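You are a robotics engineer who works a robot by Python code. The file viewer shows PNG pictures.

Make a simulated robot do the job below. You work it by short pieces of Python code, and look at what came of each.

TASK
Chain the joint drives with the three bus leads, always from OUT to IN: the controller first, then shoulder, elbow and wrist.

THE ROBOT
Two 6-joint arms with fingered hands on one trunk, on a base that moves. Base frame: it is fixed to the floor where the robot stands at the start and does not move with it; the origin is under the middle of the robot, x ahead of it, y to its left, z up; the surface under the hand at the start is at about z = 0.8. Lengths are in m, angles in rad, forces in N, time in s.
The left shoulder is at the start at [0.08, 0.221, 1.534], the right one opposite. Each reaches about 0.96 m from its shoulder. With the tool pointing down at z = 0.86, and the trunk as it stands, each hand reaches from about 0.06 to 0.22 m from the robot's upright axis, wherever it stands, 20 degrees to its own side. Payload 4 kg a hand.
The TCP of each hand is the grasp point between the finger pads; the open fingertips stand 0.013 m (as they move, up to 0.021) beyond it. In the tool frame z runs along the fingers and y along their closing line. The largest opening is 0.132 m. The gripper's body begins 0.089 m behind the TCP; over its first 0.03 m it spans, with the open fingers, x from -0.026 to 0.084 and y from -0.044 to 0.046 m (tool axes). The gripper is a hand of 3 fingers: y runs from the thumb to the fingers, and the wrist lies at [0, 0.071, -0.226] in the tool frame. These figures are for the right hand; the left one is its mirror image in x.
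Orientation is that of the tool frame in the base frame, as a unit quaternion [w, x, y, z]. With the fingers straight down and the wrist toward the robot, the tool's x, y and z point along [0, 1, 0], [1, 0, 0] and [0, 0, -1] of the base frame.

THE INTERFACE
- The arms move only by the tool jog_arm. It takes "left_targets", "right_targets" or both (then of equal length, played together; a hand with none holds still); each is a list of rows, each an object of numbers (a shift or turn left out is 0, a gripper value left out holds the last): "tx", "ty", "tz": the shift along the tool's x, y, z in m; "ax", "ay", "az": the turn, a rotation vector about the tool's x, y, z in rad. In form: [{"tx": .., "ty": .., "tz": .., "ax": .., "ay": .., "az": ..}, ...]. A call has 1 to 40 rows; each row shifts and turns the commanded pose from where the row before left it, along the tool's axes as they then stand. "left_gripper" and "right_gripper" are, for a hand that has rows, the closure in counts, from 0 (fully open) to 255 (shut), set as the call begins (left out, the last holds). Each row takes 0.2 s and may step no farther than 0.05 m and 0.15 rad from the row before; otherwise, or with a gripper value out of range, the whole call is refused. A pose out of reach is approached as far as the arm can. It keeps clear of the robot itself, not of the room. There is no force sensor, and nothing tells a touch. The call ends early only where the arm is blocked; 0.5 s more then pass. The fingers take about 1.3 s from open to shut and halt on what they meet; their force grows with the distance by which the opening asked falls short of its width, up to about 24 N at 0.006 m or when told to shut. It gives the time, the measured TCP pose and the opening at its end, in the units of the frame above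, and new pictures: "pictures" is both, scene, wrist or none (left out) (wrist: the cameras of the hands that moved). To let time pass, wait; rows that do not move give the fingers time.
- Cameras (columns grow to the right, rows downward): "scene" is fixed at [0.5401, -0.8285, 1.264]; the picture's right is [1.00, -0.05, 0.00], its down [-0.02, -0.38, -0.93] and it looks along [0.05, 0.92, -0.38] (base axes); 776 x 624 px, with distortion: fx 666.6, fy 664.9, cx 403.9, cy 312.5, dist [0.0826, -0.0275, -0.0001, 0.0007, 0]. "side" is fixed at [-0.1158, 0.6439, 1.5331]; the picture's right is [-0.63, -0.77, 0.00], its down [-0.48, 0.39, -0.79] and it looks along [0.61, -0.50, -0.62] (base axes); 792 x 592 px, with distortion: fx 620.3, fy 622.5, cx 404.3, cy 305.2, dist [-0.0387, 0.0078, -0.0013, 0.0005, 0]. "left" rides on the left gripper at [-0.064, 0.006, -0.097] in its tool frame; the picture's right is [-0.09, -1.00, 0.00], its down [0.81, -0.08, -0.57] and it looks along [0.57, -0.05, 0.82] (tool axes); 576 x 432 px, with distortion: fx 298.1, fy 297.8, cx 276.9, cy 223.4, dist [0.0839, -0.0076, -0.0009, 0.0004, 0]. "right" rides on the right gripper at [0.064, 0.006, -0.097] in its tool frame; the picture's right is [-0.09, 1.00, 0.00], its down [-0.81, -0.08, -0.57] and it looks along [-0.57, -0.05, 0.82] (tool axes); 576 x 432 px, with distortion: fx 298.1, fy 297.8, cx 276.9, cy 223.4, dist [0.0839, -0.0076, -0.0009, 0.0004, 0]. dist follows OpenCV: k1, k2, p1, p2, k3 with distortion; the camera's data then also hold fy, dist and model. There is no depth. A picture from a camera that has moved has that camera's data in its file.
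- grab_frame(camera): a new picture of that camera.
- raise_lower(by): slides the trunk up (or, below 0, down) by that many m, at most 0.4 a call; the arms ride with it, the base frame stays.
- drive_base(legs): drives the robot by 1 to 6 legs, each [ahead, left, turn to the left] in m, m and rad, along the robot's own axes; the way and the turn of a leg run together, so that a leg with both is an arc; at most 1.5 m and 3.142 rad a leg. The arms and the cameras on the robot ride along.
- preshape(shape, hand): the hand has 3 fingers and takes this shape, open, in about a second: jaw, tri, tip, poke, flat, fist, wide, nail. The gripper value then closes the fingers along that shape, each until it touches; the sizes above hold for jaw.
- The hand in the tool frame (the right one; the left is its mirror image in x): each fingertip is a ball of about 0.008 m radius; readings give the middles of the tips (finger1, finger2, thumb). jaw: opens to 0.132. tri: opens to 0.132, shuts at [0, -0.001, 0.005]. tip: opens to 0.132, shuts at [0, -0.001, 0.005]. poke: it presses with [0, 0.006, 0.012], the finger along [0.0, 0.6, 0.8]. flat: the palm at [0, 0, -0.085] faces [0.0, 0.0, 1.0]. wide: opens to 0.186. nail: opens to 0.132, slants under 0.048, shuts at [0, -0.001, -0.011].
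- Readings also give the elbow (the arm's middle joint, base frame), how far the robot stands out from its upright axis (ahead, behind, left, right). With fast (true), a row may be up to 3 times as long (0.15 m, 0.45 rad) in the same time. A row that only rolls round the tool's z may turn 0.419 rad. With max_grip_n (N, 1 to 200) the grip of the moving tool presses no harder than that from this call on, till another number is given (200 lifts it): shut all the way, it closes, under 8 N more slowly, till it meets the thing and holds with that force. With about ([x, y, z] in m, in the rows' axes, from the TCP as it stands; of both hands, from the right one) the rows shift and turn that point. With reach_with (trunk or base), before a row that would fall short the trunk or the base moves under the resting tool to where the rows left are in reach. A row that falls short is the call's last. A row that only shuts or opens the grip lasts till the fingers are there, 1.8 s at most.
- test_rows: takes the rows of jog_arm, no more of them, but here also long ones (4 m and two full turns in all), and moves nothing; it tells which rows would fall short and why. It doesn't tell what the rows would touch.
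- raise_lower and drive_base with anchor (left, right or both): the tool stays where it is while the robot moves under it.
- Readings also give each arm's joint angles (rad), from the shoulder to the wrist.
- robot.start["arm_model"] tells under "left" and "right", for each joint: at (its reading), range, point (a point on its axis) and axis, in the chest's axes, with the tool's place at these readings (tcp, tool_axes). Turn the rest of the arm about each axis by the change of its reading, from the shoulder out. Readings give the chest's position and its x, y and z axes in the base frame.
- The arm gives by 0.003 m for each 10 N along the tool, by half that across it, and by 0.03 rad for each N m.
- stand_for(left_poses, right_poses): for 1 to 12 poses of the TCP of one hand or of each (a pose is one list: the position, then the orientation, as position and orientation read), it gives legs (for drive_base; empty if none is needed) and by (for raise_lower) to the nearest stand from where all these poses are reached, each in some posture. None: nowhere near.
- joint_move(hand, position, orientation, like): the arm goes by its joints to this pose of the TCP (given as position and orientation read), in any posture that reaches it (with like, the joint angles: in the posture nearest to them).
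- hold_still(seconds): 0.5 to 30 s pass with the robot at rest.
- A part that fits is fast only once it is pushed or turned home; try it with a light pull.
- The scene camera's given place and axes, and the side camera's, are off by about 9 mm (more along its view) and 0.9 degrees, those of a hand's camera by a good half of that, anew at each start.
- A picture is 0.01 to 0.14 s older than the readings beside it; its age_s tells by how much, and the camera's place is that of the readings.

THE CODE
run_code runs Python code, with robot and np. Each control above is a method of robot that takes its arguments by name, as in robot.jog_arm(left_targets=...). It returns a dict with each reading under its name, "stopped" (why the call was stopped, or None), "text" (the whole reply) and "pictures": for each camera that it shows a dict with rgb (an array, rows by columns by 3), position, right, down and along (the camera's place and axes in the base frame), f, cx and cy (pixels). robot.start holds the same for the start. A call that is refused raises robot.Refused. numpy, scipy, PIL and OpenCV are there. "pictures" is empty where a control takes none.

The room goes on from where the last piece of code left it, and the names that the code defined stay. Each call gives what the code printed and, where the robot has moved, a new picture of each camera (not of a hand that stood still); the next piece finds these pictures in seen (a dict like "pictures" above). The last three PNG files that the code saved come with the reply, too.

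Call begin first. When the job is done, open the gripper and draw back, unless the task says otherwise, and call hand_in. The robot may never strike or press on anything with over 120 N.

Request:
begin()

```text
The code runs in /workdir/runs/start0.
t: 0.0
left_position: [0.7284, 0.2205, 1.0633]
left_orientation: [0.175, 0.686, 0.685, 0.174]
left_grip_width: 0.1318
left_shape: jaw
left_fingertips: [[-0.012, 0.0743, 0.0038], [0.0123, 0.0739, 0.0046], [0.0001, -0.0745, 0.0039]]
left_joint angles: [0.0, 0.646, 0.0, 1.154, 0.0, -1.993, 0.0]
left_elbow: [0.3368, 0.2204, 1.2587]
right_position: [0.6758, -0.1001, 1.0602]
right_orientation: [-0.001, 0.707, 0.708, -0.002]
right_grip_width: 0.1321
right_shape: jaw
right_fingertips: [[0.0115, 0.0735, 0.0052], [-0.0116, 0.0745, 0.0051], [0.0008, -0.0747, 0.0042]]
right_joint angles: [-0.18, 1.216, 0.0, 0.01, 0.122, -1.916, 0.18]
right_elbow: [0.4371, -0.1571, 1.4394]
trunk travel left (down, up): [-0.787, 0.053]
robot x, y, heading: [-0.0042, -0.0005, 0.003]
stands out: [0.808, 0.29, 0.293, 0.304]
chest position: [0.0056, -0.0008, 1.533]
chest axes: [[1.0, 0.0, -0.004], [0.0, 1.0, -0.0004], [0.004, 0.0004, 1.0]]
at 0 s; pictures: scene, right, left, side
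```

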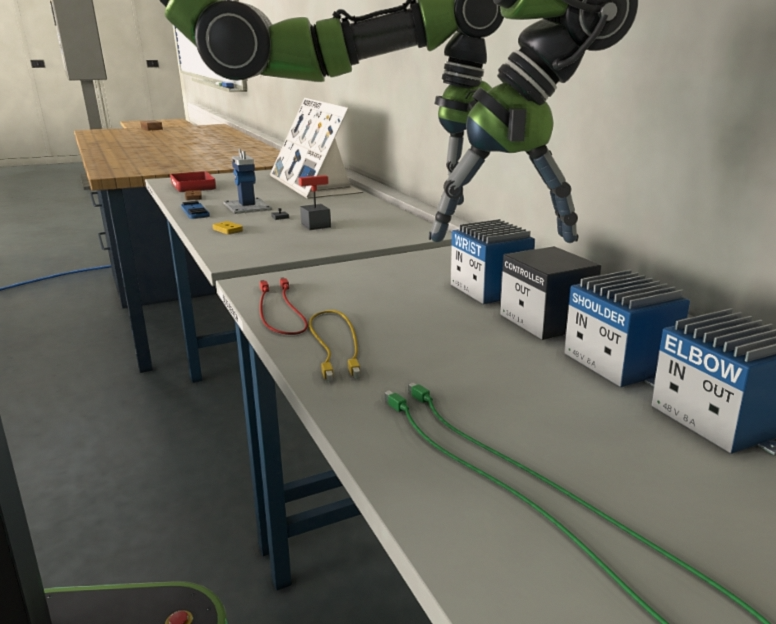

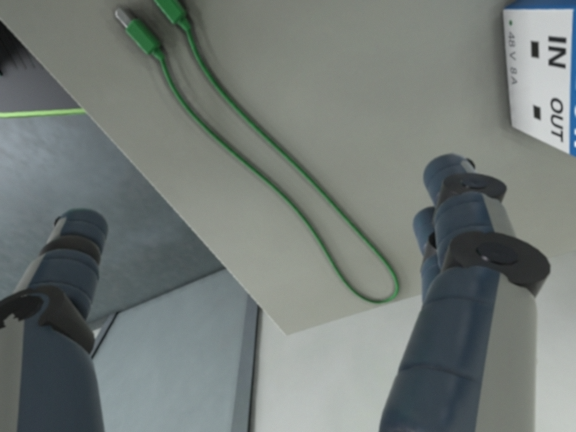

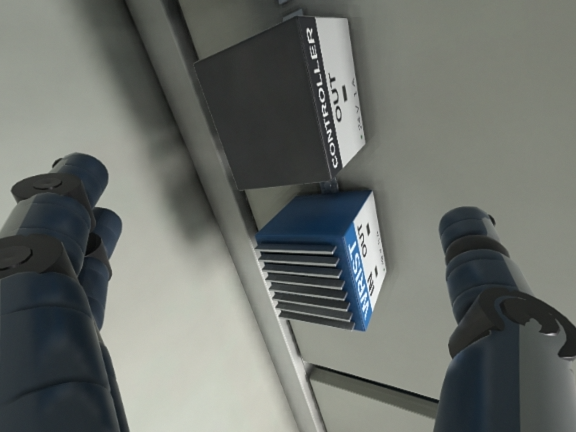

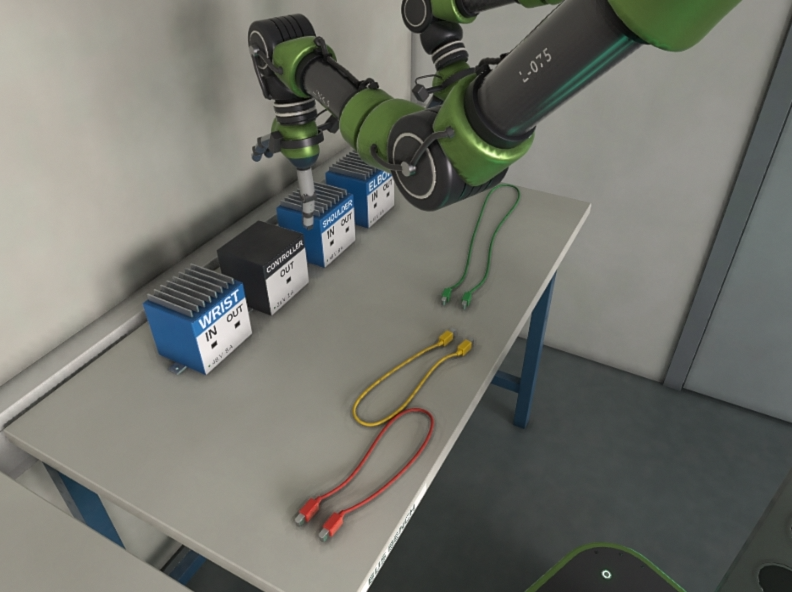

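```python
import cv2, json
from PIL import Image
s=robot.start
print(s.keys())
for k,v in s['pictures'].items():
    print(k,{a:(b if a!='rgb' else b.shape) for a,b in v.items()})
print(json.dumps(s['arm_model'],default=lambda o:o.tolist())[:4000])
def crop(p,box,sc,name):
    im=Image.fromarray(p['rgb'] if isinstance(p,dict) else p).crop(box)
    im=im.resize((im.width*sc,im.height*sc),Image.BICUBIC); im.save(name)
crop(s['pictures']['scene'],(430,200,776,470),4,'a.png')
crop(s['pictures']['scene'],(230,260,470,440),5,'b.png')
crop(s['pictures']['side'],(270,270,510,560),4,'c.png')
```

```text
dict_keys(['stopped', 'text', 't', 'left_position', 'left_orientation', 'left_grip_width', 'left_shape', 'left_fingertips', 'left_joint angles', 'left_elbow', 'right_position', 'right_orientation', 'right_grip_width', 'right_shape', 'right_fingertips', 'right_joint angles', 'right_elbow', 'trunk travel left (down, up)', 'robot x, y, heading', 'stands out', 'chest position', 'chest axes', 'pictures', 'arm_model'])
scene {'position': array([ 0.5401, -0.8285,  1.264 ]), 'right': array([ 0.9986, -0.0527,  0.    ]), 'down': array([-0.0199, -0.378 , -0.9256]), 'along': array([ 0.0487,  0.9243, -0.3786]), 'f': 666.6, 'cx': 403.9, 'cy': 312.5, 'fy': 664.9, 'dist': array([ 0.0826, -0.0275, -0.0001,  0.0007,  0.    ]), 'model': 'radial', 'age_s': 0.096, 'rgb': (624, 776, 3)}
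right {'position': array([ 0.6817, -0.0351,  1.1578]), 'right': array([ 0.9957, -0.0924, -0.0064]), 'down': array([-0.0719, -0.8147,  0.5754]), 'along': array([-0.0584, -0.5725, -0.8178]), 'f': 298.1, 'cx': 276.9, 'cy': 223.4, 'fy': 297.8, 'dist': array([ 0.0839, -0.0076, -0.0009,  0.0004,  0.    ]), 'model': 'radial', 'age_s': 0.021, 'rgb': (432, 576, 3)}
left {'position': array([0.6881, 0.1591, 1.1503]), 'right': array([-0.8744, -0.0934, -0.4762]), 'down': array([-0.3419,  0.8149,  0.4679]), 'along': array([ 0.3443,  0.572 , -0.7445]), 'f': 298.1, 'cx': 276.9, 'cy': 223.4, 'fy': 297.8, 'dist': array([ 0.0839, -0.0076, -0.0009,  0.0004,  0.    ]), 'model': 'radial', 'age_s': 0.039, 'rgb': (432, 576, 3)}
side {'position': array([-0.1158,  0.6439,  1.5331]), 'right': array([-0.6322, -0.7748,  0.    ]), 'down': array([-0.4793,  0.3911, -0.7857]), 'along': array([ 0.6088, -0.4968, -0.6186]), 'f': 620.3, 'cx': 404.3, 'cy': 305.2, 'fy': 622.5, 'dist': array([-0.0387,  0.0078, -0.0013,  0.0005,  0.    ]), 'model': 'radial', 'age_s': 0.101, 'rgb': (592, 792, 3)}
{"left": {"at": [0.0, 0.64525, 0.0, 1.15296, 0.0, -1.99317, 0.0], "range": [[-1.8675, 1.8675], [-1.15192, 2.16421], [0.0, 0.0], [0.03491, 2.56563], [-2.86234, 2.86234], [-2.00713, 2.00713], [-3.00197, 3.00197]], "point": [[0.0734, 0.2202, 0.1041], [0.0739, 0.2203, 0.0005], [0.1419, 0.2203, -0.0891], [0.3308, 0.2203, -0.2752], [0.446, 0.2203, -0.2871], [0.6724, 0.2203, -0.2338], [0.6591, 0.2203, -0.3025]], "axis": [[-0.004, -0.0004, 1.0], [0.0, -1.0, -0.0004], [0.0, 0.0, 0.0], [0.0, -1.0, -0.0004], [-0.9734, 0.0001, -0.2293], [0.0, -1.0, -0.0004], [0.19, -0.0004, 0.9818]], "slides": [false, false, false, false, false, false, false], "tcp": [0.7201, 0.2204, -0.4653], "tool_axes": [[0.0, 1.0, 0.0004], [0.8742, -0.0002, 0.4856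], [0.4856, 0.0004, -0.8742]]}, "right": {"at": [-0.17977, 1.21562, 0.0, 0.01117, 0.12182, -1.91602, 0.17994], "range": [[-1.8675, 1.8675], [-1.15192, 2.16421], [0.0, 0.0], [0.03491, 2.56563], [-2.86234, 2.86234], [-2.00713, 2.00713], [-3.00197, 3.00197]], "point": [[0.0734, -0.2214, 0.104], [0.0739, -0.2214, 0.0004], [0.1778, -0.2025, -0.0383], [0.4331, -0.1561, -0.093], [0.5222, -0.14, -0.1652], [0.7379, -0.1008, -0.2428], [0.6931, -0.1008, -0.2965]], "axis": [[0.004, 0.0004, -1.0], [0.1789, -0.9839, 0.0003], [0.0, 0.0, 0.0], [0.1789, -0.9839, 0.0003], [0.9276, 0.1685, -0.3334], [0.1377, -0.9839, -0.1143], [-0.6408, -0.0005, -0.7677]], "slides": [false, false, false, false, false, false, false], "tcp": [0.6678, -0.1009, -0.4686], "tool_axes": [[-0.0003, 1.0, -0.0004], [1.0, 0.0003, 0.0026], [0.0026, -0.0004, -1.0]]}}
at 0 s; pictures: a.png, b.png, c.png
```

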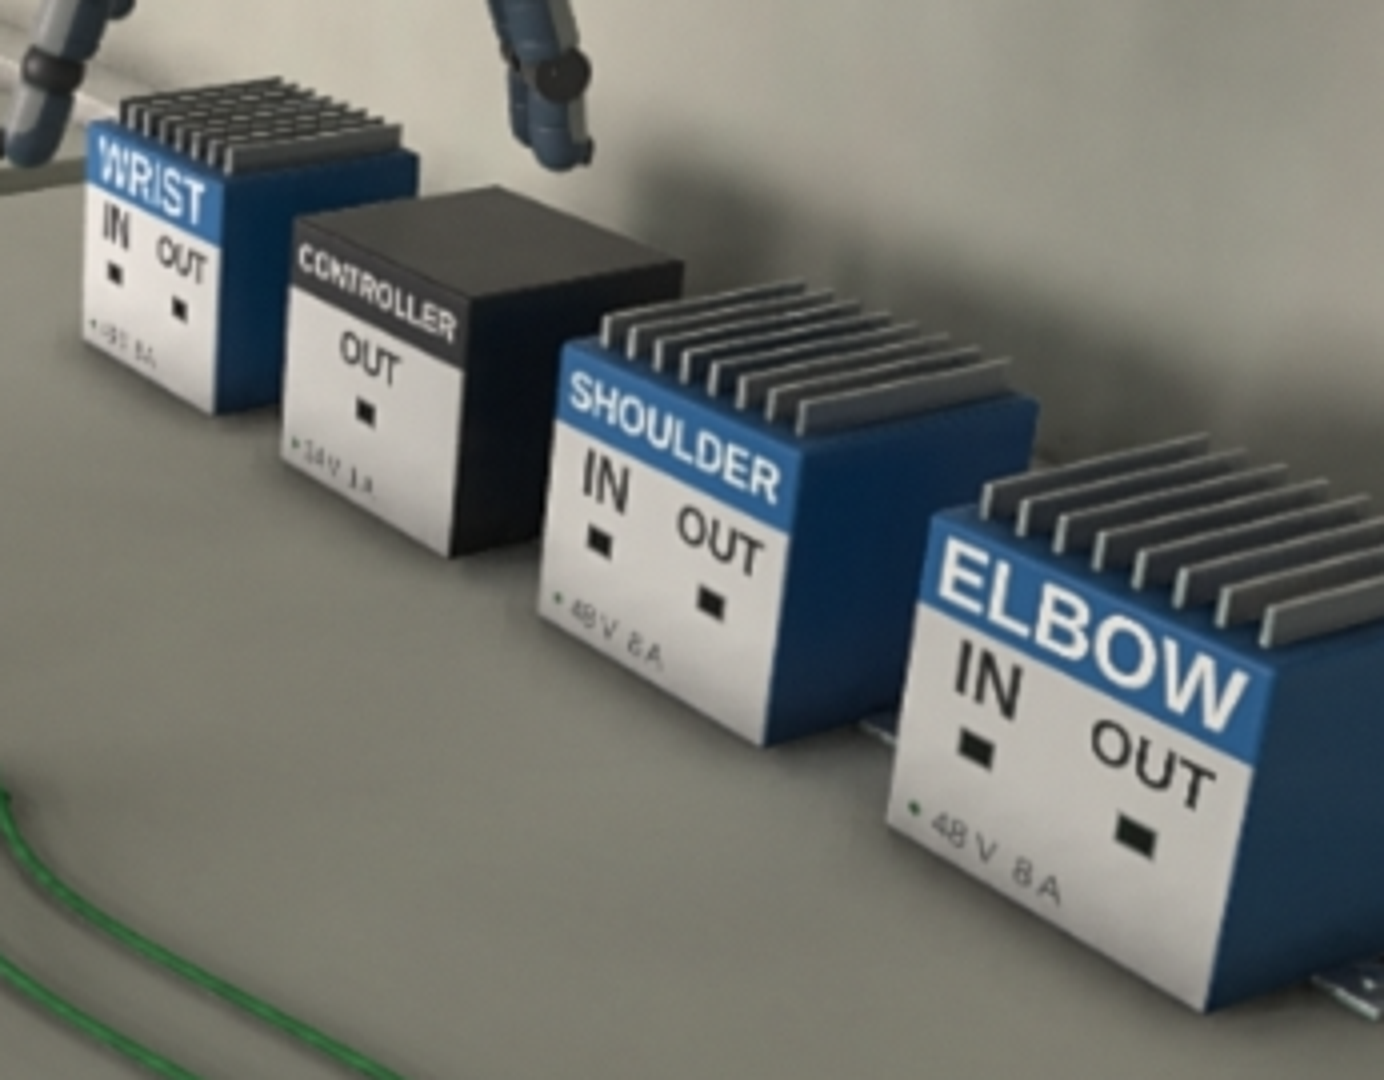

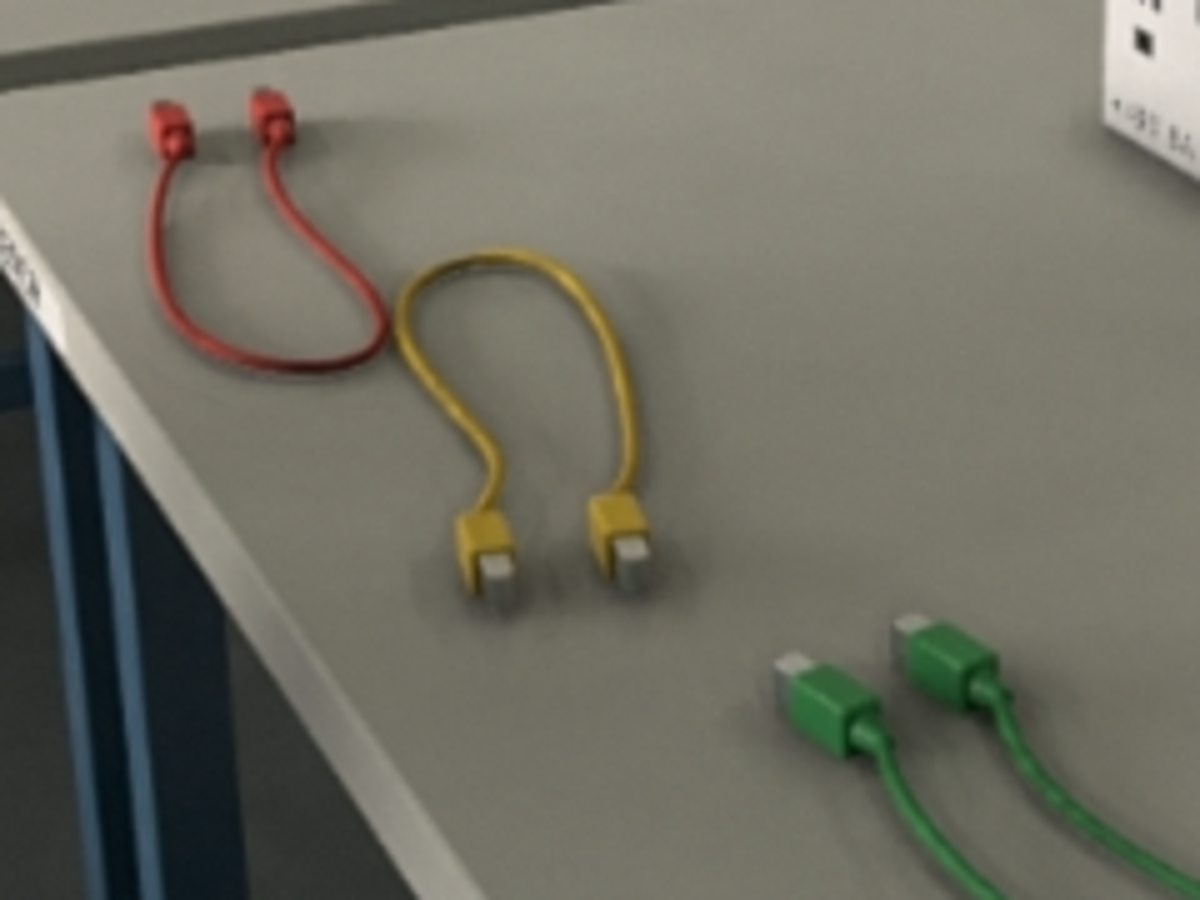

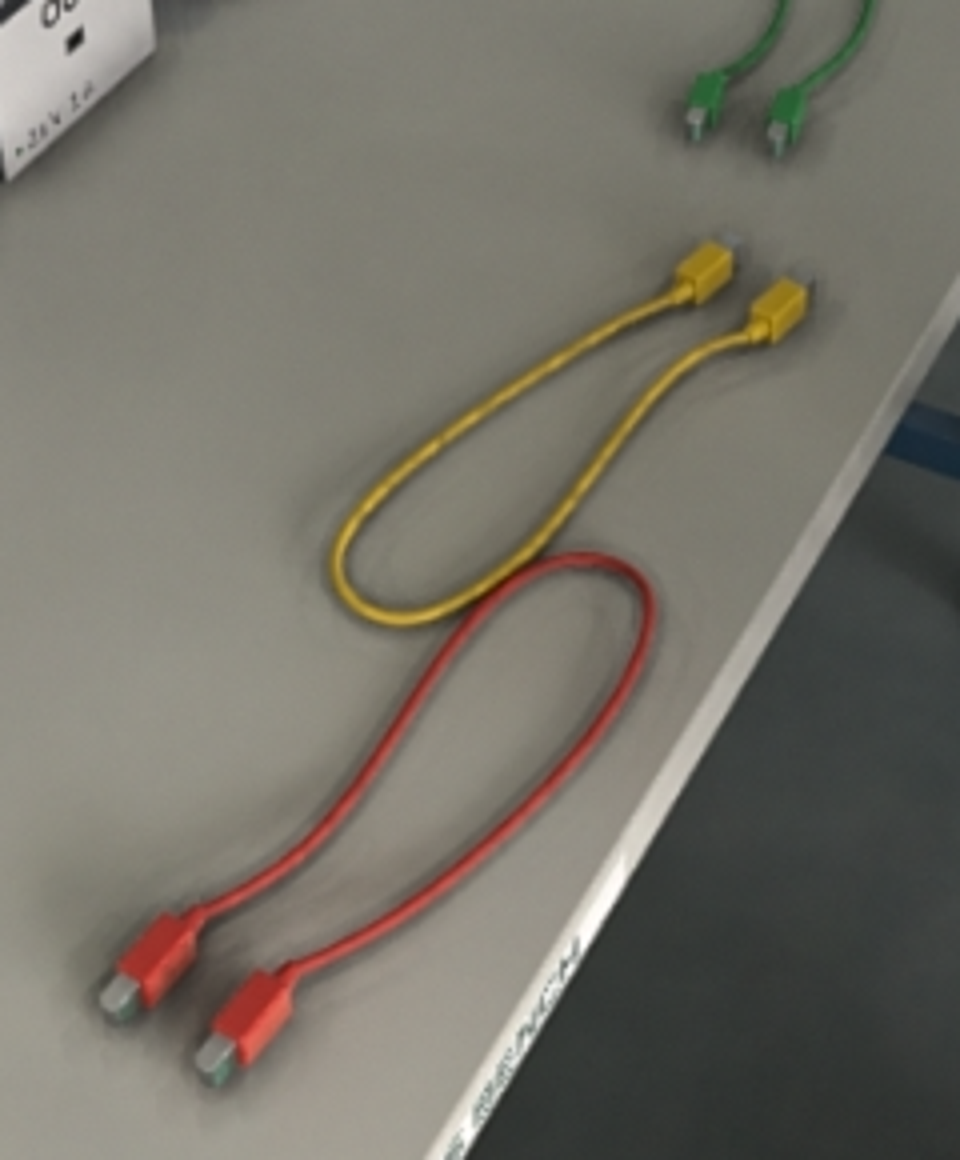

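```python
from scipy.spatial.transform import Rotation as Rot
from scipy.optimize import least_squares
np.set_printoptions(precision=4,suppress=True,linewidth=150)
def Kof(p): return np.array([[p['f'],0,p['cx']],[0,p['fy'],p['cy']],[0,0,1.]])
def Rc(p): return np.array([p['right'],p['down'],p['along']]).T
def ray(p,uv):
    n=cv2.undistortPointsIter(np.array([[uv]],float),Kof(p),np.array(p['dist'],float),None,None,(3,100,1e-9))[0,0]
    d=Rc(p)@np.array([n[0],n[1],1]); return np.array(p['position']),d/np.linalg.norm(d)
def proj(p,X):
    X=np.atleast_2d(X); Xc=(X-p['position'])@Rc(p)
    return cv2.projectPoints(Xc.astype(float),np.zeros(3),np.zeros(3),Kof(p),np.array(p['dist'],float))[0][:,0]
def onz(p,uv,z):
    o,d=ray(p,uv); return o+d*(z-o[2])/d[2]
def tri(obs):
    A=np.zeros((3,3));b=np.zeros(3);rs=[]
    for p,uv in obs:
        o,d=ray(p,uv);M=np.eye(3)-np.outer(d,d);A+=M;b+=M@o;rs.append((M,o))
    X=np.linalg.solve(A,b)
    return X,np.array([np.linalg.norm(M@(X-o)) for M,o in rs])
P0=s['pictures']
sc,sd=P0['scene'],P0['side']
def A(u,v): return (430+u/4-.375,200+v/4-.375)
def B(u,v): return (230+u/5-.4,260+v/5-.4)
def C(u,v): return (270+u/4-.375,270+v/4-.375)
pts={'wIN':(A(115,273),(213.7,344.5)),'wOUT':(A(179,309),(237,325)),'cOUT':(A(366,411),(288.5,280)),'sIN':(A(600,542),(331.5,243)),'sOUT':(A(710,603),(346.5,231)),'eIN':(A(976,750),(375,205.5)),'eOUT':(A(1135,836),(387,195)),
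'r1':(B(272,110),C(158,957)),'r2':(B(170,124),C(253,1012)),'y1':(B(618,520),C(706,270)),'y2':(B(485,540),C(780,308)),'g1':(B(950,660),C(706,95)),'g2':(B(833,705),C(787,112)),
'wbr':(A(215,415),(251,334)),'corner':((216,281),(340,640))}
for k,(a,b) in pts.items():
    print(k,*tri([(sc,a),(sd,b)]))
for uv in [(216,281),(440,610),(300,420)]: print('edge',onz(sc,uv,0.8))
for uv in [(590,205),(5,432),(370,570)]: print('edge',onz(sd,uv,0.8))
crop(sd,(130,140,420,390),4,'a.png')
crop(P0['right'],(90,0,250,100),6,'b.png')
```

```text
wIN [0.703  0.4019 0.8421] [0.0128 0.0128]
wOUT [0.7258 0.3467 0.8417] [0.0133 0.0133]
cOUT [0.7837 0.207  0.8432] [0.0136 0.0136]
sIN [0.8413 0.0685 0.8431] [0.0139 0.0139]
sOUT [0.8638 0.0151 0.8419] [0.0149 0.0149]
eIN [ 0.9097 -0.0975  0.8439] [0.0141 0.0141]
eOUT [ 0.9334 -0.1507  0.8433] [0.0145 0.0145]
r1 [0.3542 0.4408 0.808 ] [0.0147 0.0147]
r2 [0.3159 0.428  0.8081] [0.0142 0.0142]
y1 [0.4983 0.0612 0.8095] [0.0158 0.0158]
y2 [0.4591 0.0532 0.8087] [0.0156 0.0156]
g1 [ 0.5928 -0.0274  0.8088] [0.0139 0.0139]
g2 [ 0.5591 -0.0488  0.808 ] [0.0145 0.0145]
wbr [0.7396 0.3201 0.7978] [0.0142 0.0142]
corner [0.1993 0.5055 0.7887] [0.0204 0.0204]
edge [0.2213 0.4967 0.8   ]
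edge [ 0.595  -0.3832  0.8   ]
edge [ 0.4437 -0.0621  0.8   ]
edge [ 0.6239 -0.5378  0.8   ]
edge [0.75   0.7306 0.8   ]
edge [0.2205 0.4248 0.8   ]
at 0 s; pictures: a.png, b.png
```

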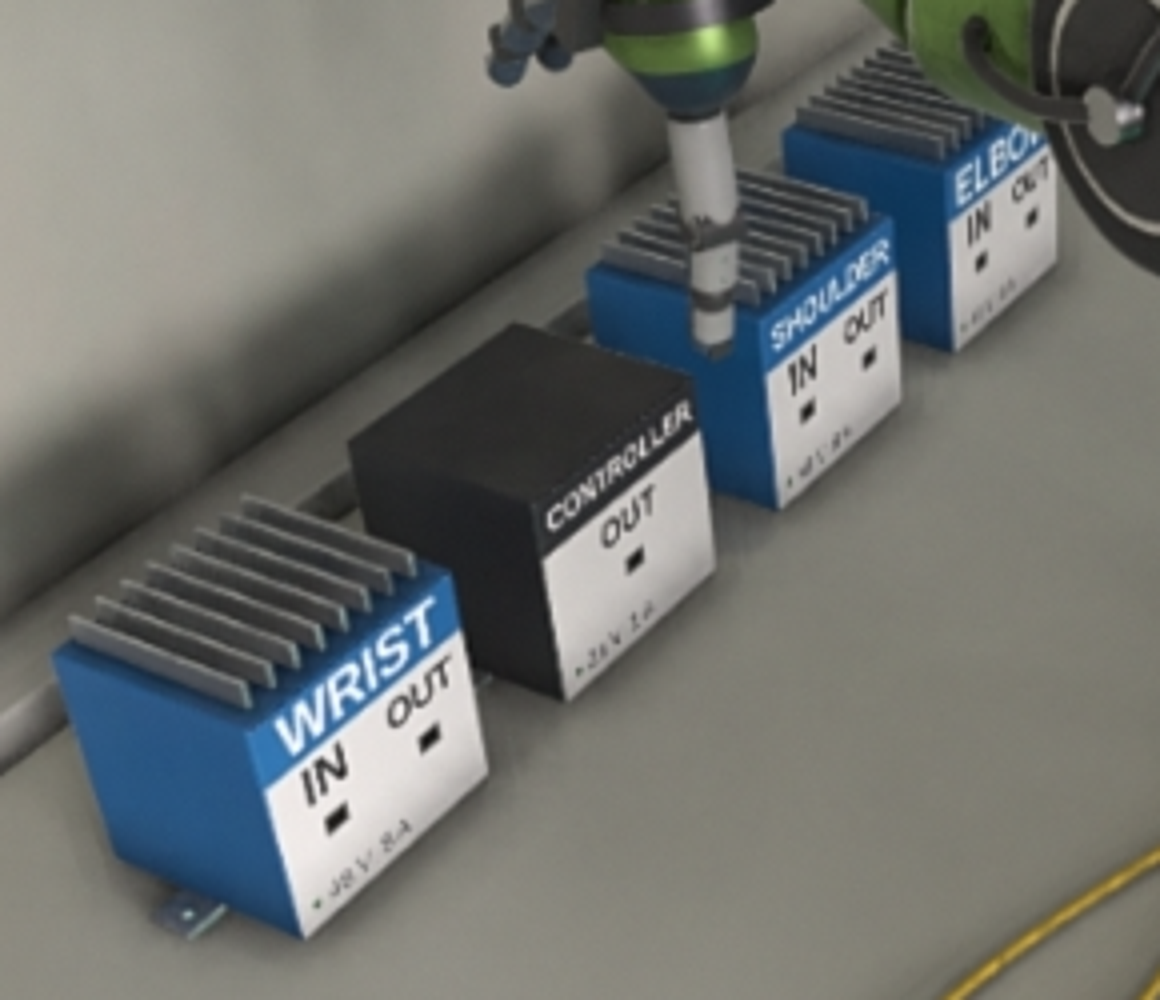

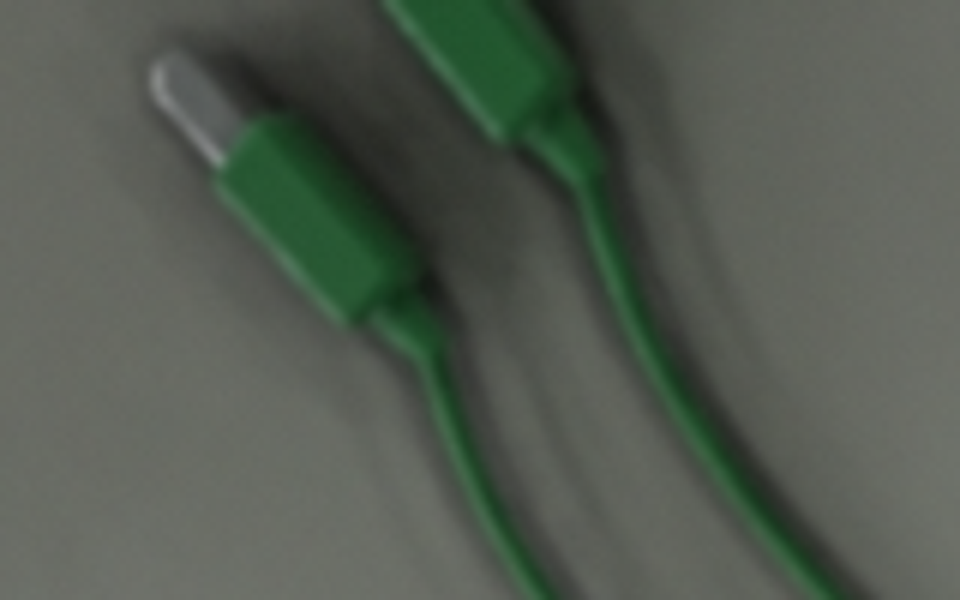

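```python
for shp in ['tri','tip']:
    r=robot.preshape(shape=shp,hand='right'); print(shp,r['right_fingertips'],r['right_grip_width'])
    r=robot.jog_arm(right_targets=[{}],right_gripper=225,pictures='both'); print(' 225',r['right_fingertips'],r['right_grip_width'],r['t'])
    im=np.hstack([cv2.resize(r['pictures']['right']['rgb'],(832,624)),cv2.resize(r['pictures']['scene']['rgb'][60:268,400:640],(720,624))])
    Image.fromarray(im).save(shp+'.png')
print(r['text'])
```

```text
tri [[0.0115, 0.0735, 0.0052], [-0.0116, 0.0745, 0.0051], [0.0008, -0.0747, 0.0042]] 0.1321
 225 [[0.0118, 0.0165, 0.0052], [-0.0123, 0.0158, 0.0047], [-0.0005, -0.017, 0.0037]] 0.0154 3.9
tip [[0.012, 0.0712, 0.0065], [-0.012, 0.071, 0.006], [-0.0005, -0.0731, 0.0054]] 0.1297
 225 [[0.0118, 0.015, 0.0049], [-0.0119, 0.015, 0.0047], [-0.0003, -0.0161, 0.0032]] 0.0139 7.5
t: 7.5
left_position: [0.728, 0.2204, 1.0631]
left_orientation: [0.174, 0.686, 0.685, 0.174]
left_grip_width: 0.1318
left_shape: jaw
left_fingertips: [[-0.012, 0.0743, 0.0038], [0.0123, 0.0739, 0.0046], [0.0001, -0.0745, 0.0039]]
left_joint angles: [0.0, 0.644, 0.0, 1.154, 0.0, -1.993, 0.0]
left_elbow: [0.3368, 0.2204, 1.2587]
right_position: [0.6758, -0.0999, 1.0604]
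right_orientation: [-0.002, 0.707, 0.707, -0.003]
right_grip_width: 0.0139
right_shape: tip
right_fingertips: [[0.0118, 0.015, 0.0049], [-0.0119, 0.015, 0.0047], [-0.0003, -0.0161, 0.0032]]
right_joint angles: [-0.18, 1.211, 0.0, 0.023, 0.122, -1.923, 0.182]
right_elbow: [0.4392, -0.1561, 1.4393]
right joints allow a turn about the tool's z of: [0.0, -0.524]
trunk travel left (down, up): [-0.787, 0.053]
robot x, y, heading: [-0.0042, -0.0005, 0.003]
stands out: [0.808, 0.29, 0.293, 0.304]
chest position: [0.0056, -0.0008, 1.533]
chest axes: [[1.0, 0.0, -0.004], [0.0, 1.0, -0.0004], [0.004, 0.0004, 1.0]]
at 8 s; pictures: scene, right, side, tri.png, tip.png
```

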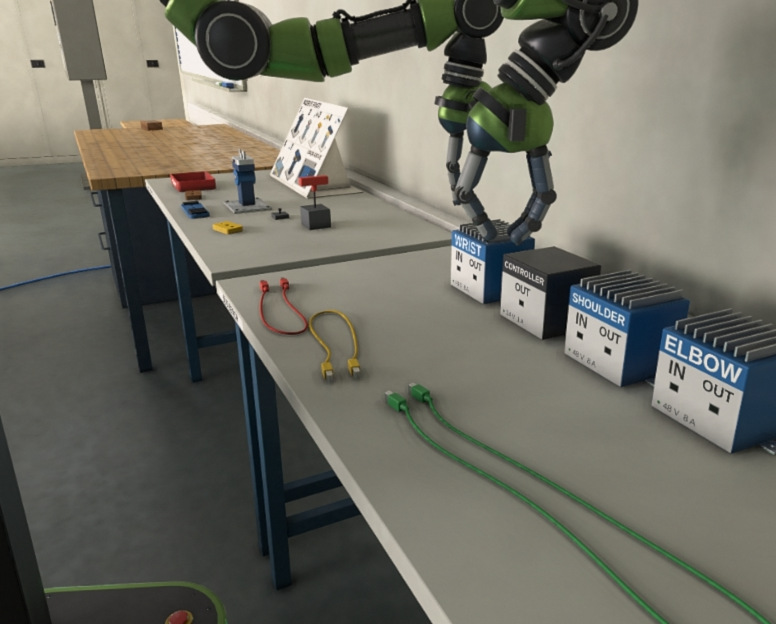

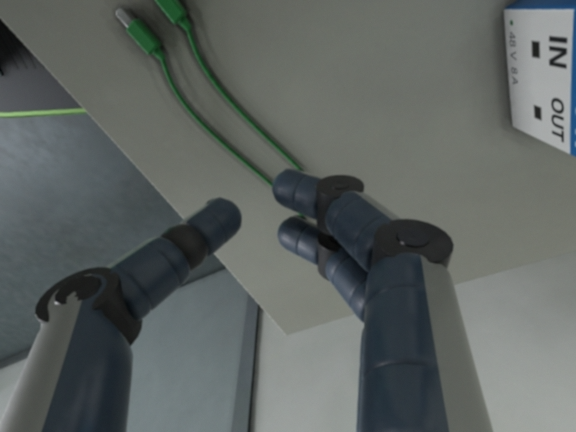

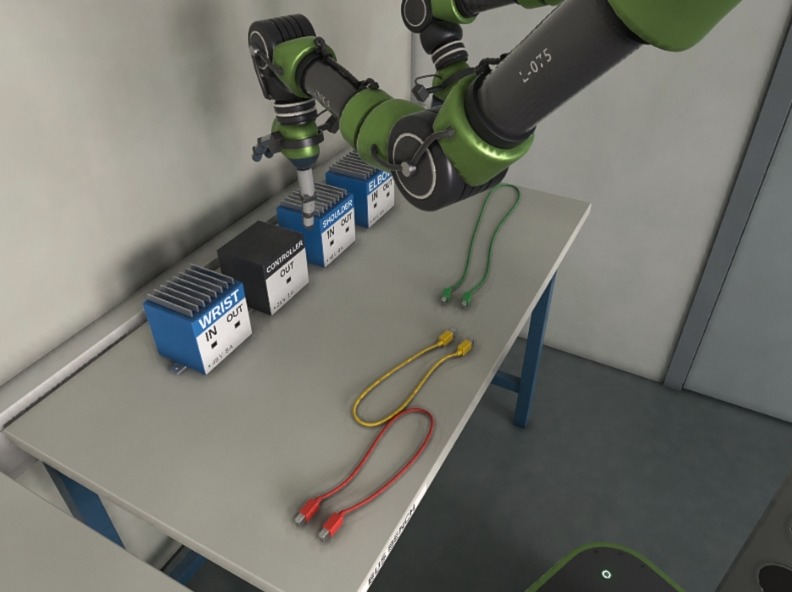

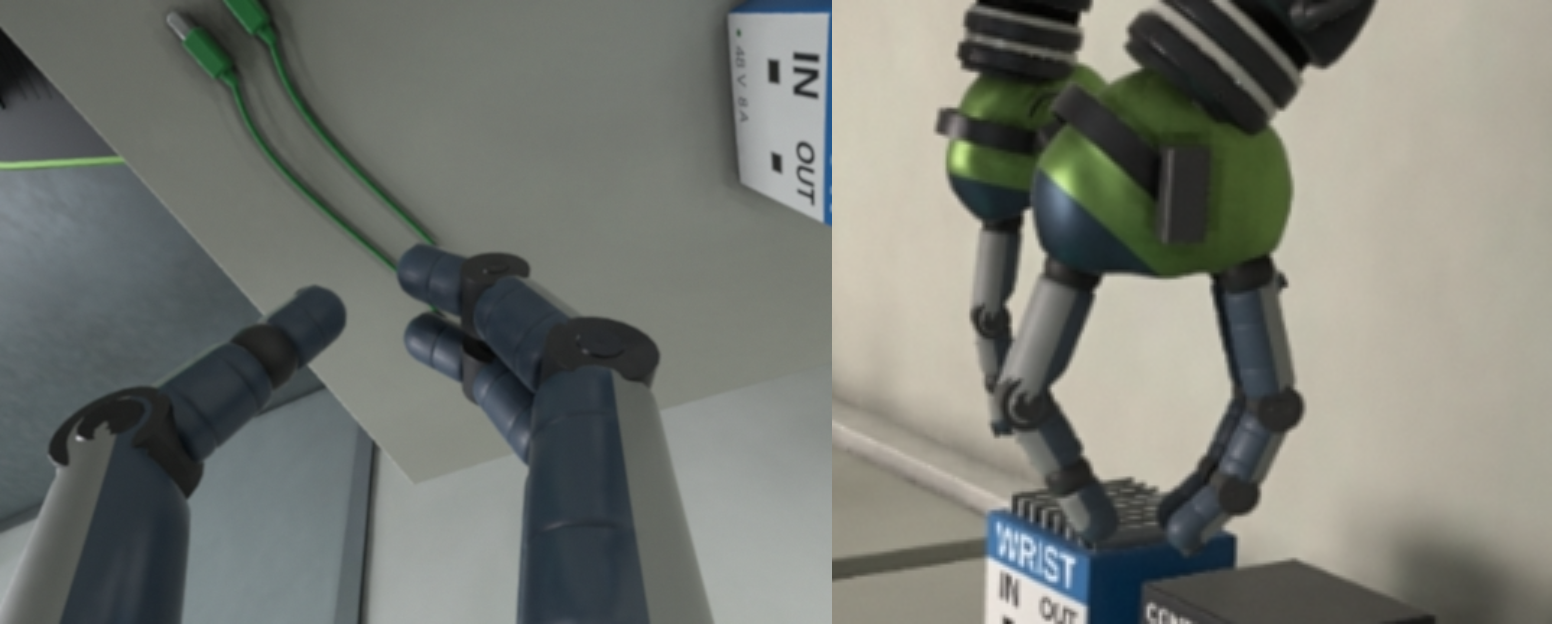

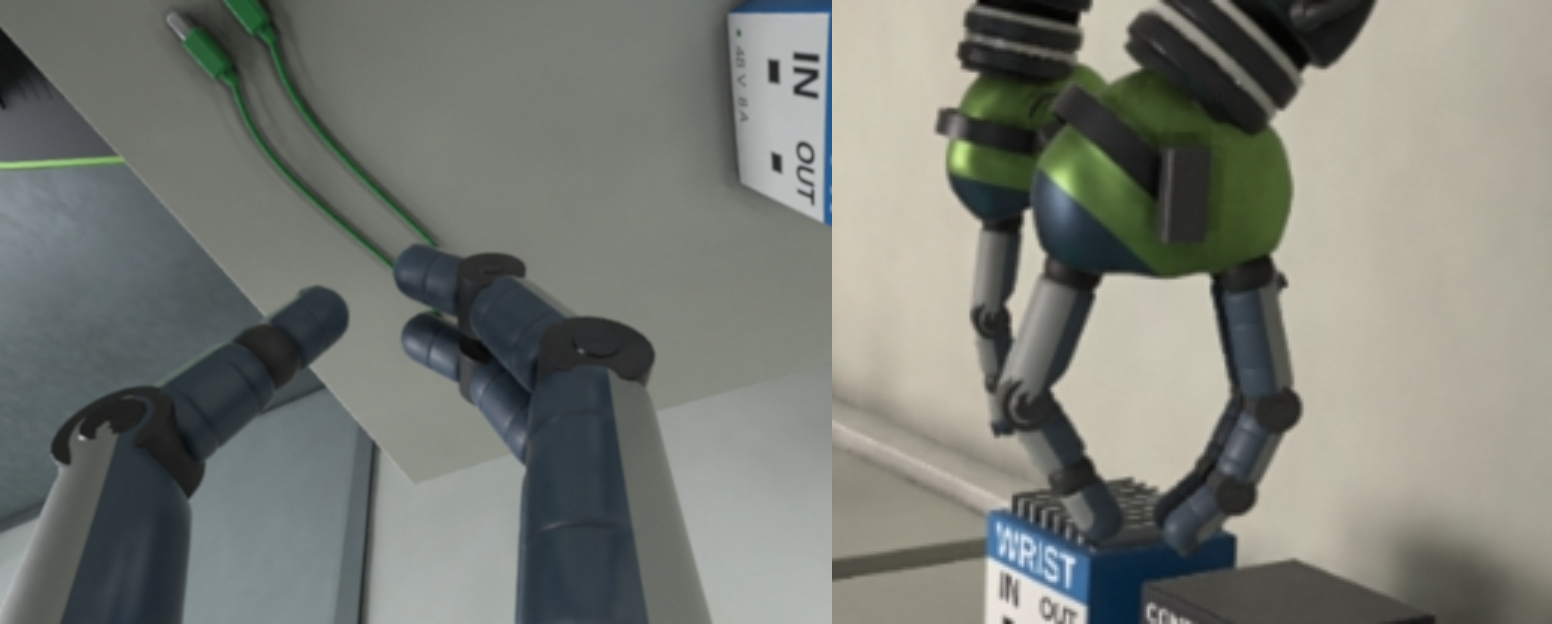

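```python
AM=s['arm_model']; JI=[0,1,3,4,5,6]
def q2R(q): return Rot.from_quat([q[1],q[2],q[3],q[0]]).as_matrix()
def R2q(R):
    q=Rot.from_matrix(R).as_quat(); return [float(q[3]),float(q[0]),float(q[1]),float(q[2])]
def rv(v): return cv2.Rodrigues(np.array(v,float))[0]
AMn={h:{k:np.array(v,float) for k,v in AM[h].items()} for h in AM}
def fk(h,q,allp=False):
    m=AMn[h];R=np.eye(3);t=np.zeros(3);ps=[]
    for i in JI:
        a=m['axis'][i]/np.linalg.norm(m['axis'][i]);p=m['point'][i];ps.append(R@p+t)
        Ri=rv(a*(q[i]-m['at'][i])); t=R@(p-Ri@p)+t; R=R@Ri
    if allp: return ps+[R@m['tcp']+t]
    return R@m['tcp']+t,R@m['tool_axes'].T
def ik(h,p,R,q0,nit=40,lim=True):
    m=AMn[h];q=np.array(q0,float)
    lo=m['range'][:,0];hi=m['range'][:,1]
    for it in range(nit):
        Rr=np.eye(3);t=np.zeros(3);ax=[];ps=[]
        for i in JI:
            a=m['axis'][i]/np.linalg.norm(m['axis'][i]);pp=m['point'][i];ps.append(Rr@pp+t);ax.append(Rr@a)
            Ri=rv(a*(q[i]-m['at'][i])); t=Rr@(pp-Ri@pp)+t; Rr=Rr@Ri
        pt=Rr@m['tcp']+t;Rt=Rr@m['tool_axes'].T
        e=np.r_[p-pt,0.3*cv2.Rodrigues(R@Rt.T)[0].ravel()]
        if np.linalg.norm(e)<3e-4: break
        ax=np.array(ax);J=np.vstack([np.cross(ax,pt-np.array(ps)).T,0.3*ax.T])
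        dq=np.linalg.solve(J.T@J+2e-4*np.eye(6),J.T@e); dq*=min(1,0.5/np.abs(dq).max())
        q[JI]+=dq
        if lim:q=np.clip(q,lo,hi)
    return q,np.linalg.norm(e)
def margin(h,q):
    m=AMn[h]['range'];return min(min(q[i]-m[i,0],m[i,1]-q[i]) for i in JI)
def ikall(h,p,R):
    out=[]
    for q5 in(-2,-0.7,0.7,2):
        for q6 in(-1.2,1.2):
          for q7 in (-1.8,1.8):
            q,e=ik(h,p,R,[0,0.6,0,1.2,q5,q6,q7])
            if e<1e-3 and not any(np.abs(q-o).max()<0.05 for o in out): out.append(q)
    return out
for h in('left','right'):
    p,R=fk(h,r[h+'_joint angles']);CA=np.array(r['chest axes']).T
    print(CA@p+r['chest position'],r[h+'_position'])
def toolR(h,yaw,tilt,flip=False):
    # plug points along heading yaw; tilt: fingers lean forward along it
    f=np.array([np.cos(yaw),np.sin(yaw),0]);Z=np.array([0,0,1.])
    z=-Z*np.cos(tilt)+f*np.sin(tilt); a=f*np.cos(tilt)+Z*np.sin(tilt)
    x=-a if (h=='right')!=flip else a
    return np.array([x,np.cross(z,x),z]).T
for dz in(-0.15,-0.3,-0.4):
  for nm,pp,yaw in[('ins',(0.72,-0.2),0),('pickL',(0.48,-0.2),np.pi/2),('pickR',(0.48,-0.2),-np.pi/2)]:
    for tl in(0,0.5,0.9):
        so=ikall('right',np.array([pp[0],pp[1],0.83-1.533-dz]),toolR('right',yaw,tl))
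        print(dz,nm,tl,[(np.round(q[JI],2).tolist()) for q in so])
```

```text
[0.7235 0.2194 1.0643] [0.728, 0.2204, 1.0631]
[ 0.6722 -0.1018  1.0623] [0.6758, -0.0999, 1.0604]
-0.15 ins 0 []
-0.15 ins 0.5 [[-0.17, 0.47, 1.1, -0.8, -1.31, -1.11], [-0.17, 0.47, 1.1, 2.34, 1.31, 2.04]]
-0.15 ins 0.9 [[-0.19, 0.28, 1.22, -1.04, -1.05, -0.69], [-0.19, 0.28, 1.22, 2.1, 1.05, 2.45]]
-0.15 pickL 0 []
-0.15 pickL 0.5 [[0.25, -0.1, 1.84, -2.54, 1.15, -0.15], [0.25, -0.1, 1.84, 0.6, -1.15, 2.99]]
-0.15 pickL 0.9 [[0.44, -0.03, 1.6, -2.1, 1.24, -0.28], [0.44, -0.03, 1.6, 1.04, -1.24, 2.86]]
-0.15 pickR 0 []
-0.15 pickR 0.5 []
-0.15 pickR 0.9 []
-0.3 ins 0 [[-0.14, 0.86, 0.92, -0.72, -1.83, -1.6], [-0.14, 0.86, 0.92, 2.42, 1.83, 1.54]]
-0.3 ins 0.5 [[-0.17, 0.51, 1.47, -0.77, -1.61, -1.4], [-0.17, 0.51, 1.47, 2.37, 1.61, 1.74]]
-0.3 ins 0.9 [[-0.19, 0.29, 1.64, -0.89, -1.3, -1.07], [-0.19, 0.29, 1.64, 2.26, 1.3, 2.07]]
-0.3 pickL 0 []
-0.3 pickL 0.5 [[0.25, 0.02, 2.17, -2.6, 1.53, 0.1]]
-0.3 pickL 0.9 [[0.43, 0.01, 1.99, -2.18, 1.47, 0.1]]
-0.3 pickR 0 []
-0.3 pickR 0.5 []
-0.3 pickR 0.9 []
-0.4 ins 0 [[-0.14, 0.94, 1.06, -0.77, -1.99, -1.76], [-0.14, 0.94, 1.06, 2.37, 1.99, 1.38]]
-0.4 ins 0.5 [[-0.17, 0.62, 1.59, -0.79, -1.78, -1.57], [-0.17, 0.62, 1.59, 2.35, 1.78, 1.58]]
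-0.4 ins 0.9 [[-0.19, 0.39, 1.8, -0.85, -1.47, -1.28], [-0.19, 0.39, 1.8, 2.29, 1.47, 1.86]]
-0.4 pickL 0 []
-0.4 pickL 0.5 [[0.25, 0.2, 2.3, 0.56, -1.8, -2.88], [0.25, 0.2, 2.3, -2.58, 1.8, 0.27]]
-0.4 pickL 0.9 [[0.43, 0.14, 2.17, 0.96, -1.65, -2.8], [0.43, 0.14, 2.17, -2.19, 1.65, 0.34]]
-0.4 pickR 0 []
-0.4 pickR 0.5 []
-0.4 pickR 0.9 []
at 8 s; pictures: none, as the robot has not moved
```

```python
TH=0.394
U=np.array([np.cos(TH),np.sin(TH),0]);V=np.array([-np.sin(TH),np.cos(TH),0]);Z=np.array([0,0,1.])
BM=np.array([U,V,Z]).T
def W(u,v,z): return BM@np.array([u,v,z])
def uvz(p): return np.asarray(p)@BM
st={}
def upd(r):
    st.update({k:v for k,v in r.items() if k!='pictures'})
    if r.get('stopped'): print('STOPPED:',r['stopped'])
    return r
def pose(h): return np.array(st[h+'_position']),q2R(st[h+'_orientation'])
def tochest(p,R):
    CA=np.array(st['chest axes']).T; return CA.T@(p-np.array(st['chest position'])),CA.T@R
r=upd(robot.drive_base(legs=[[0,0,0.391]]))
print(r['text'])
```

```text
t: 9.3
left_position: [0.5877, 0.4839, 1.0619]
left_orientation: [0.137, 0.538, 0.806, 0.206]
left_grip_width: 0.1318
left_shape: jaw
left_fingertips: [[-0.012, 0.0743, 0.0038], [0.0123, 0.0739, 0.0046], [0.0001, -0.0745, 0.0039]]
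left_joint angles: [0.0, 0.644, 0.0, 1.154, 0.0, -1.993, 0.0]
left_elbow: [0.2282, 0.332, 1.258]
right_position: [0.6631, 0.1659, 1.0605]
right_orientation: [-0.001, 0.556, 0.831, -0.004]
right_grip_width: 0.014
right_shape: tip
right_fingertips: [[0.0118, 0.015, 0.0049], [-0.0119, 0.015, 0.0047], [0.0001, -0.0167, 0.0045]]
right_joint angles: [-0.18, 1.211, 0.0, 0.023, 0.122, -1.923, 0.182]
right_elbow: [0.4682, 0.0239, 1.4367]
trunk travel left (down, up): [-0.787, 0.053]
robot x, y, heading: [-0.0035, 0.0009, 0.395]
stands out: [0.808, 0.29, 0.292, 0.305]
chest position: [0.0056, 0.0011, 1.5347]
chest axes: [[0.9233, 0.384, -0.0041], [-0.384, 0.9233, 0.0004], [0.004, 0.0012, 1.0]]
at 9 s; pictures: scene, right, left, side
```

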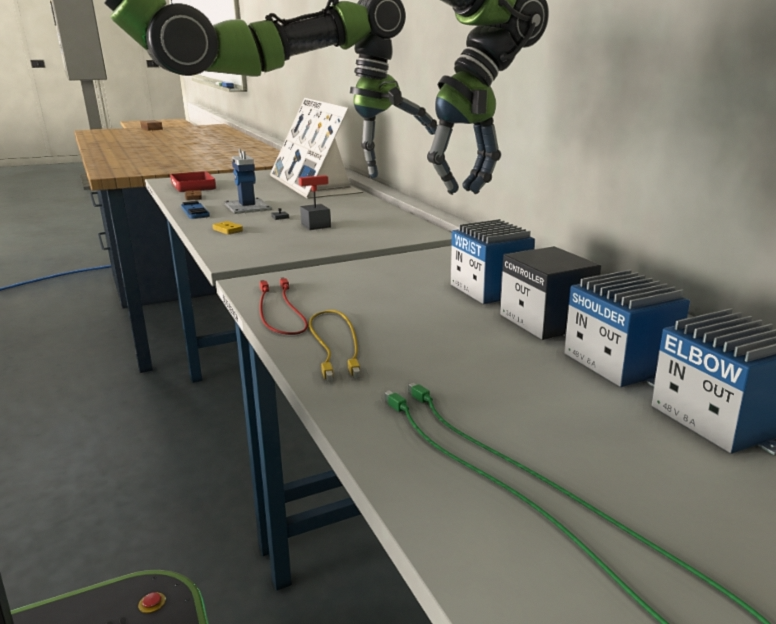

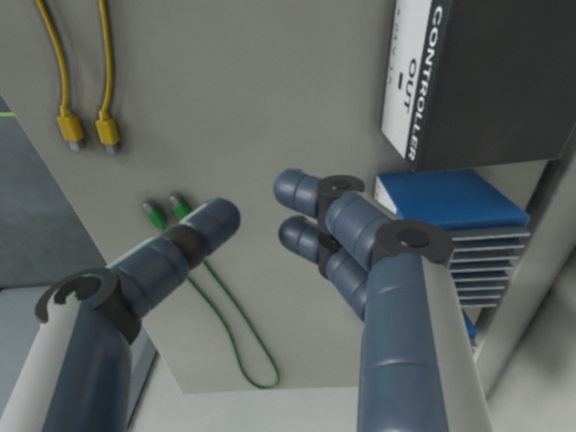

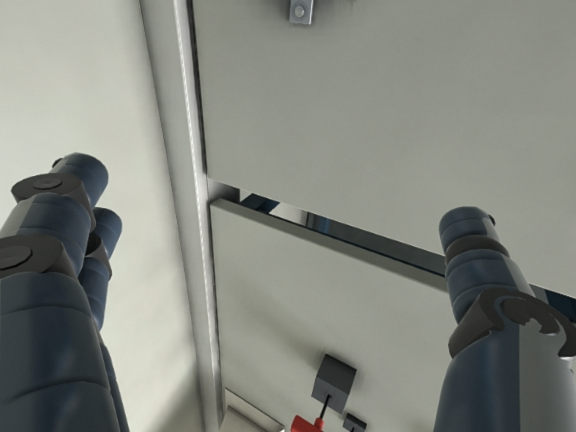

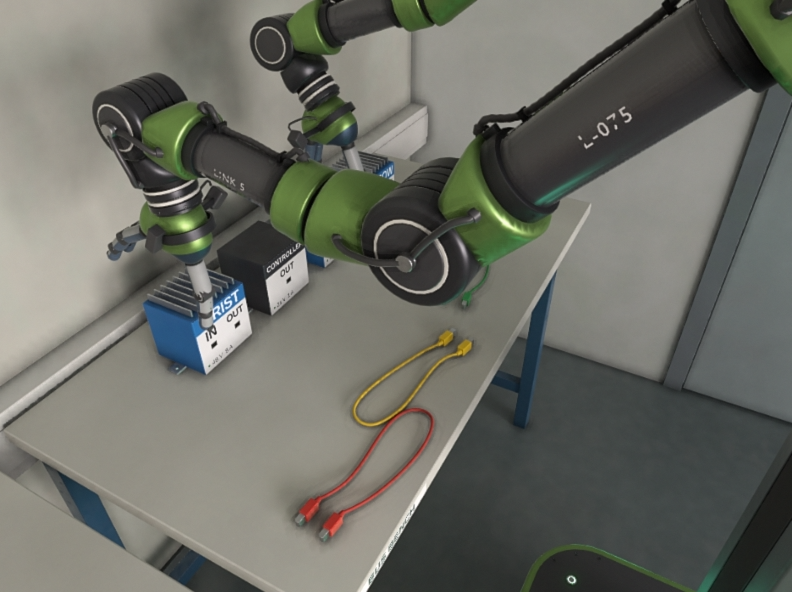

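```python
LOG=[]
def mkrows(p0,R0,p1,R1,step=0.03,astep=0.12,nmin=1):
    w=Rot.from_matrix(R0.T@R1).as_rotvec()
    n=max(nmin,int(np.ceil(np.linalg.norm(p1-p0)/step)),int(np.ceil(np.linalg.norm(w)/astep)))
    rows=[]
    for i in range(n):
        Ri=R0@rv(w*i/n); d=Ri.T@(p1-p0)/n
        rows.append(dict(zip(['tx','ty','tz','ax','ay','az'],map(float,np.r_[d,w/n]))))
    return rows
def simpath(h,wps,verbose=True):
    p0,R0=pose(h);q=np.array(st[h+'_joint angles']);worst=9;we=0
    for p1,R1 in wps:
        w=Rot.from_matrix(R0.T@R1).as_rotvec();n=max(2,int(np.linalg.norm(p1-p0)/0.02),int(np.linalg.norm(w)/0.08))
        for i in range(1,n+1):
            q,e=ik(h,*tochest(p0+(p1-p0)*i/n,R0@rv(w*i/n)),q);worst=min(worst,margin(h,q));we=max(we,e)
        p0,R0=p1,R1
        if verbose: print('  q',np.round(q[JI],2),'margin %.2f err %.4f'%(worst,we))
    return we<2e-3
def TR(h,yaw,tilt,roll=0,flip=False):
    R=toolR(h,TH+yaw,tilt,flip); f=np.array([np.cos(TH+yaw),np.sin(TH+yaw),0])
    return rv(f*roll)@R
def show(h):
    p,R=pose(h);print(h,'uvz',uvz(p),'z-axis',uvz(R[:,2]),'x',uvz(R[:,0]),'q',np.array(st[h+'_joint angles'])[JI],'w',st[h+'_grip_width'])
def go(h,wps,step=0.03,astep=0.12,grip=None,check=True,pics=None,**kw):
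    if not isinstance(wps,list): wps=[wps]
    if check and not simpath(h,wps,False):
        simpath(h,wps); raise Exception('path not ok')
    p0,R0=pose(h);rows=[]
    for p1,R1 in wps:
        rows+=mkrows(p0,R0,p1,R1,step,astep);p0,R0=p1,R1
    for k in range(0,len(rows),40):
        a={h+'_targets':rows[k:k+40]};a.update(kw)
        if grip is not None:a[h+'_gripper']=grip
        if pics and k+40>=len(rows):a['pictures']=pics
        r=upd(robot.jog_arm(**a))
        if r['stopped']:break
    p,R=pose(h);e=uvz(p-p0)*1000;ea=uvz(Rot.from_matrix(R@R0.T).as_rotvec())
    print(h,'at',uvz(p),'err mm',np.round(e,1),'rad',np.round(ea,3),'w',st[h+'_grip_width'])
    return r
wl=[(W(0.66,0.24,1.12),pose('left')[1]),(W(0.62,0.26,1.18),TR('left',0,0.7))]
wr=[(W(0.62,-0.15,1.13),pose('right')[1]@rv([0.25,0,0])),(W(0.62,-0.24,1.15),TR('right',0,0.7))]
print(simpath('left',wl),simpath('right',wr))
```

```text
q [ 0.04  0.51  1.58 -0.01 -2.01 -0.04] margin 0.00 err 0.1045
  q [-0.08  0.18  2.06 -0.74 -1.58 -1.5 ] margin 0.00 err 0.1048
  q [ 0.17  2.16  0.03 -2.52  0.77 -3.  ] margin 0.00 err 1.1468
  q [-0.41  2.16  0.03  0.94  1.46  3.  ] margin 0.00 err 1.3539
False False
at 9 s; pictures: none, as the robot has not moved
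```

```python
wl=[(W(0.72,0.22,1.12),pose('left')[1]@rv([0.45,0,0])),(W(0.66,0.26,1.18),TR('left',0,0.9))]
wr=[(W(0.68,-0.12,1.11),pose('right')[1]@rv([-0.5,0,0])),(W(0.66,-0.24,1.15),TR('right',0,0.8))]
print(simpath('left',wl),simpath('right',wr))
wl=[(W(0.72,0.22,1.12),pose('left')[1]@rv([-0.45,0,0])),(W(0.66,0.26,1.18),TR('left',0,0.9))]
wr=[(W(0.68,-0.12,1.11),pose('right')[1]@rv([0.5,0,0])),(W(0.66,-0.24,1.15),TR('right',0,0.8))]
print(simpath('left',wl),simpath('right',wr))
show('left');show('right')
```

```text
q [ 0.    1.22  0.2  -0.   -2.01 -0.  ] margin 0.00 err 0.0628
  q [-0.35  2.16  0.03  1.91  1.9   3.  ] margin 0.00 err 1.1655
  q [-0.18  0.58  1.43 -2.86  2.01 -2.91] margin 0.00 err 0.8037
  q [-0.1   0.47  1.8  -2.86  2.01 -3.  ] margin 0.00 err 0.8037
False False
  q [ 0.    0.37  1.63  0.   -1.75 -0.  ] margin 0.06 err 0.0000
  q [-0.07  0.15  1.98 -0.78 -1.36 -1.3 ] margin 0.06 err 0.0000
  q [-0.11  1.26  0.12  0.24 -2.01  0.23] margin 0.00 err 0.2584
  q [-0.03  0.46  1.84 -0.72 -1.53  3.  ] margin 0.00 err 0.7848
True False
left uvz [0.7284 0.2212 1.0619] z-axis [ 0.4793  0.0006 -0.8776] x [0.0001 1.     0.0008] q [ 0.     0.644  1.154  0.    -1.993  0.   ] w 0.1318
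right uvz [ 0.676  -0.1014  1.0605] z-axis [-0.0078 -0.0028 -1.    ] x [ 0.0025  1.     -0.0028] q [-0.18   1.211  0.023  0.122 -1.923  0.182] w 0.014
at 9 s; pictures: none, as the robot has not moved
```

```python
go('left',wl)
def jm(h,p,R,like=None):
    if like is None:
        so=ikall(h,*tochest(p,R)); q0=np.array(st[h+'_joint angles'])
        like=min(so,key=lambda q:np.abs(q-q0).sum())
    print('like',np.round(like,2))
    r=upd(robot.joint_move(hand=h,position=[float(x) for x in p],orientation=R2q(R),like=[float(x) for x in like]));show(h);return r
jm('right',W(0.64,-0.24,1.15),TR('right',0,0.8),like=np.array([-0.03,0.3,0,1.8,-0.75,-1.5,-1.3]))
```

```text
left at [0.6588 0.2603 1.182 ] err mm [-1.2  0.3  2. ] rad [-0.001 -0.002  0.006] w 0.1318
like [-0.03  0.3   0.    1.8  -0.75 -1.5  -1.3 ]
right uvz [ 0.6394 -0.2408  1.1501] z-axis [ 0.716   0.0022 -0.6981] x [-0.6981 -0.0003 -0.716 ] q [-0.129  0.126  1.981 -0.792 -1.443 -1.316] w 0.0144
at 19 s; pictures: scene, right, left, side
```

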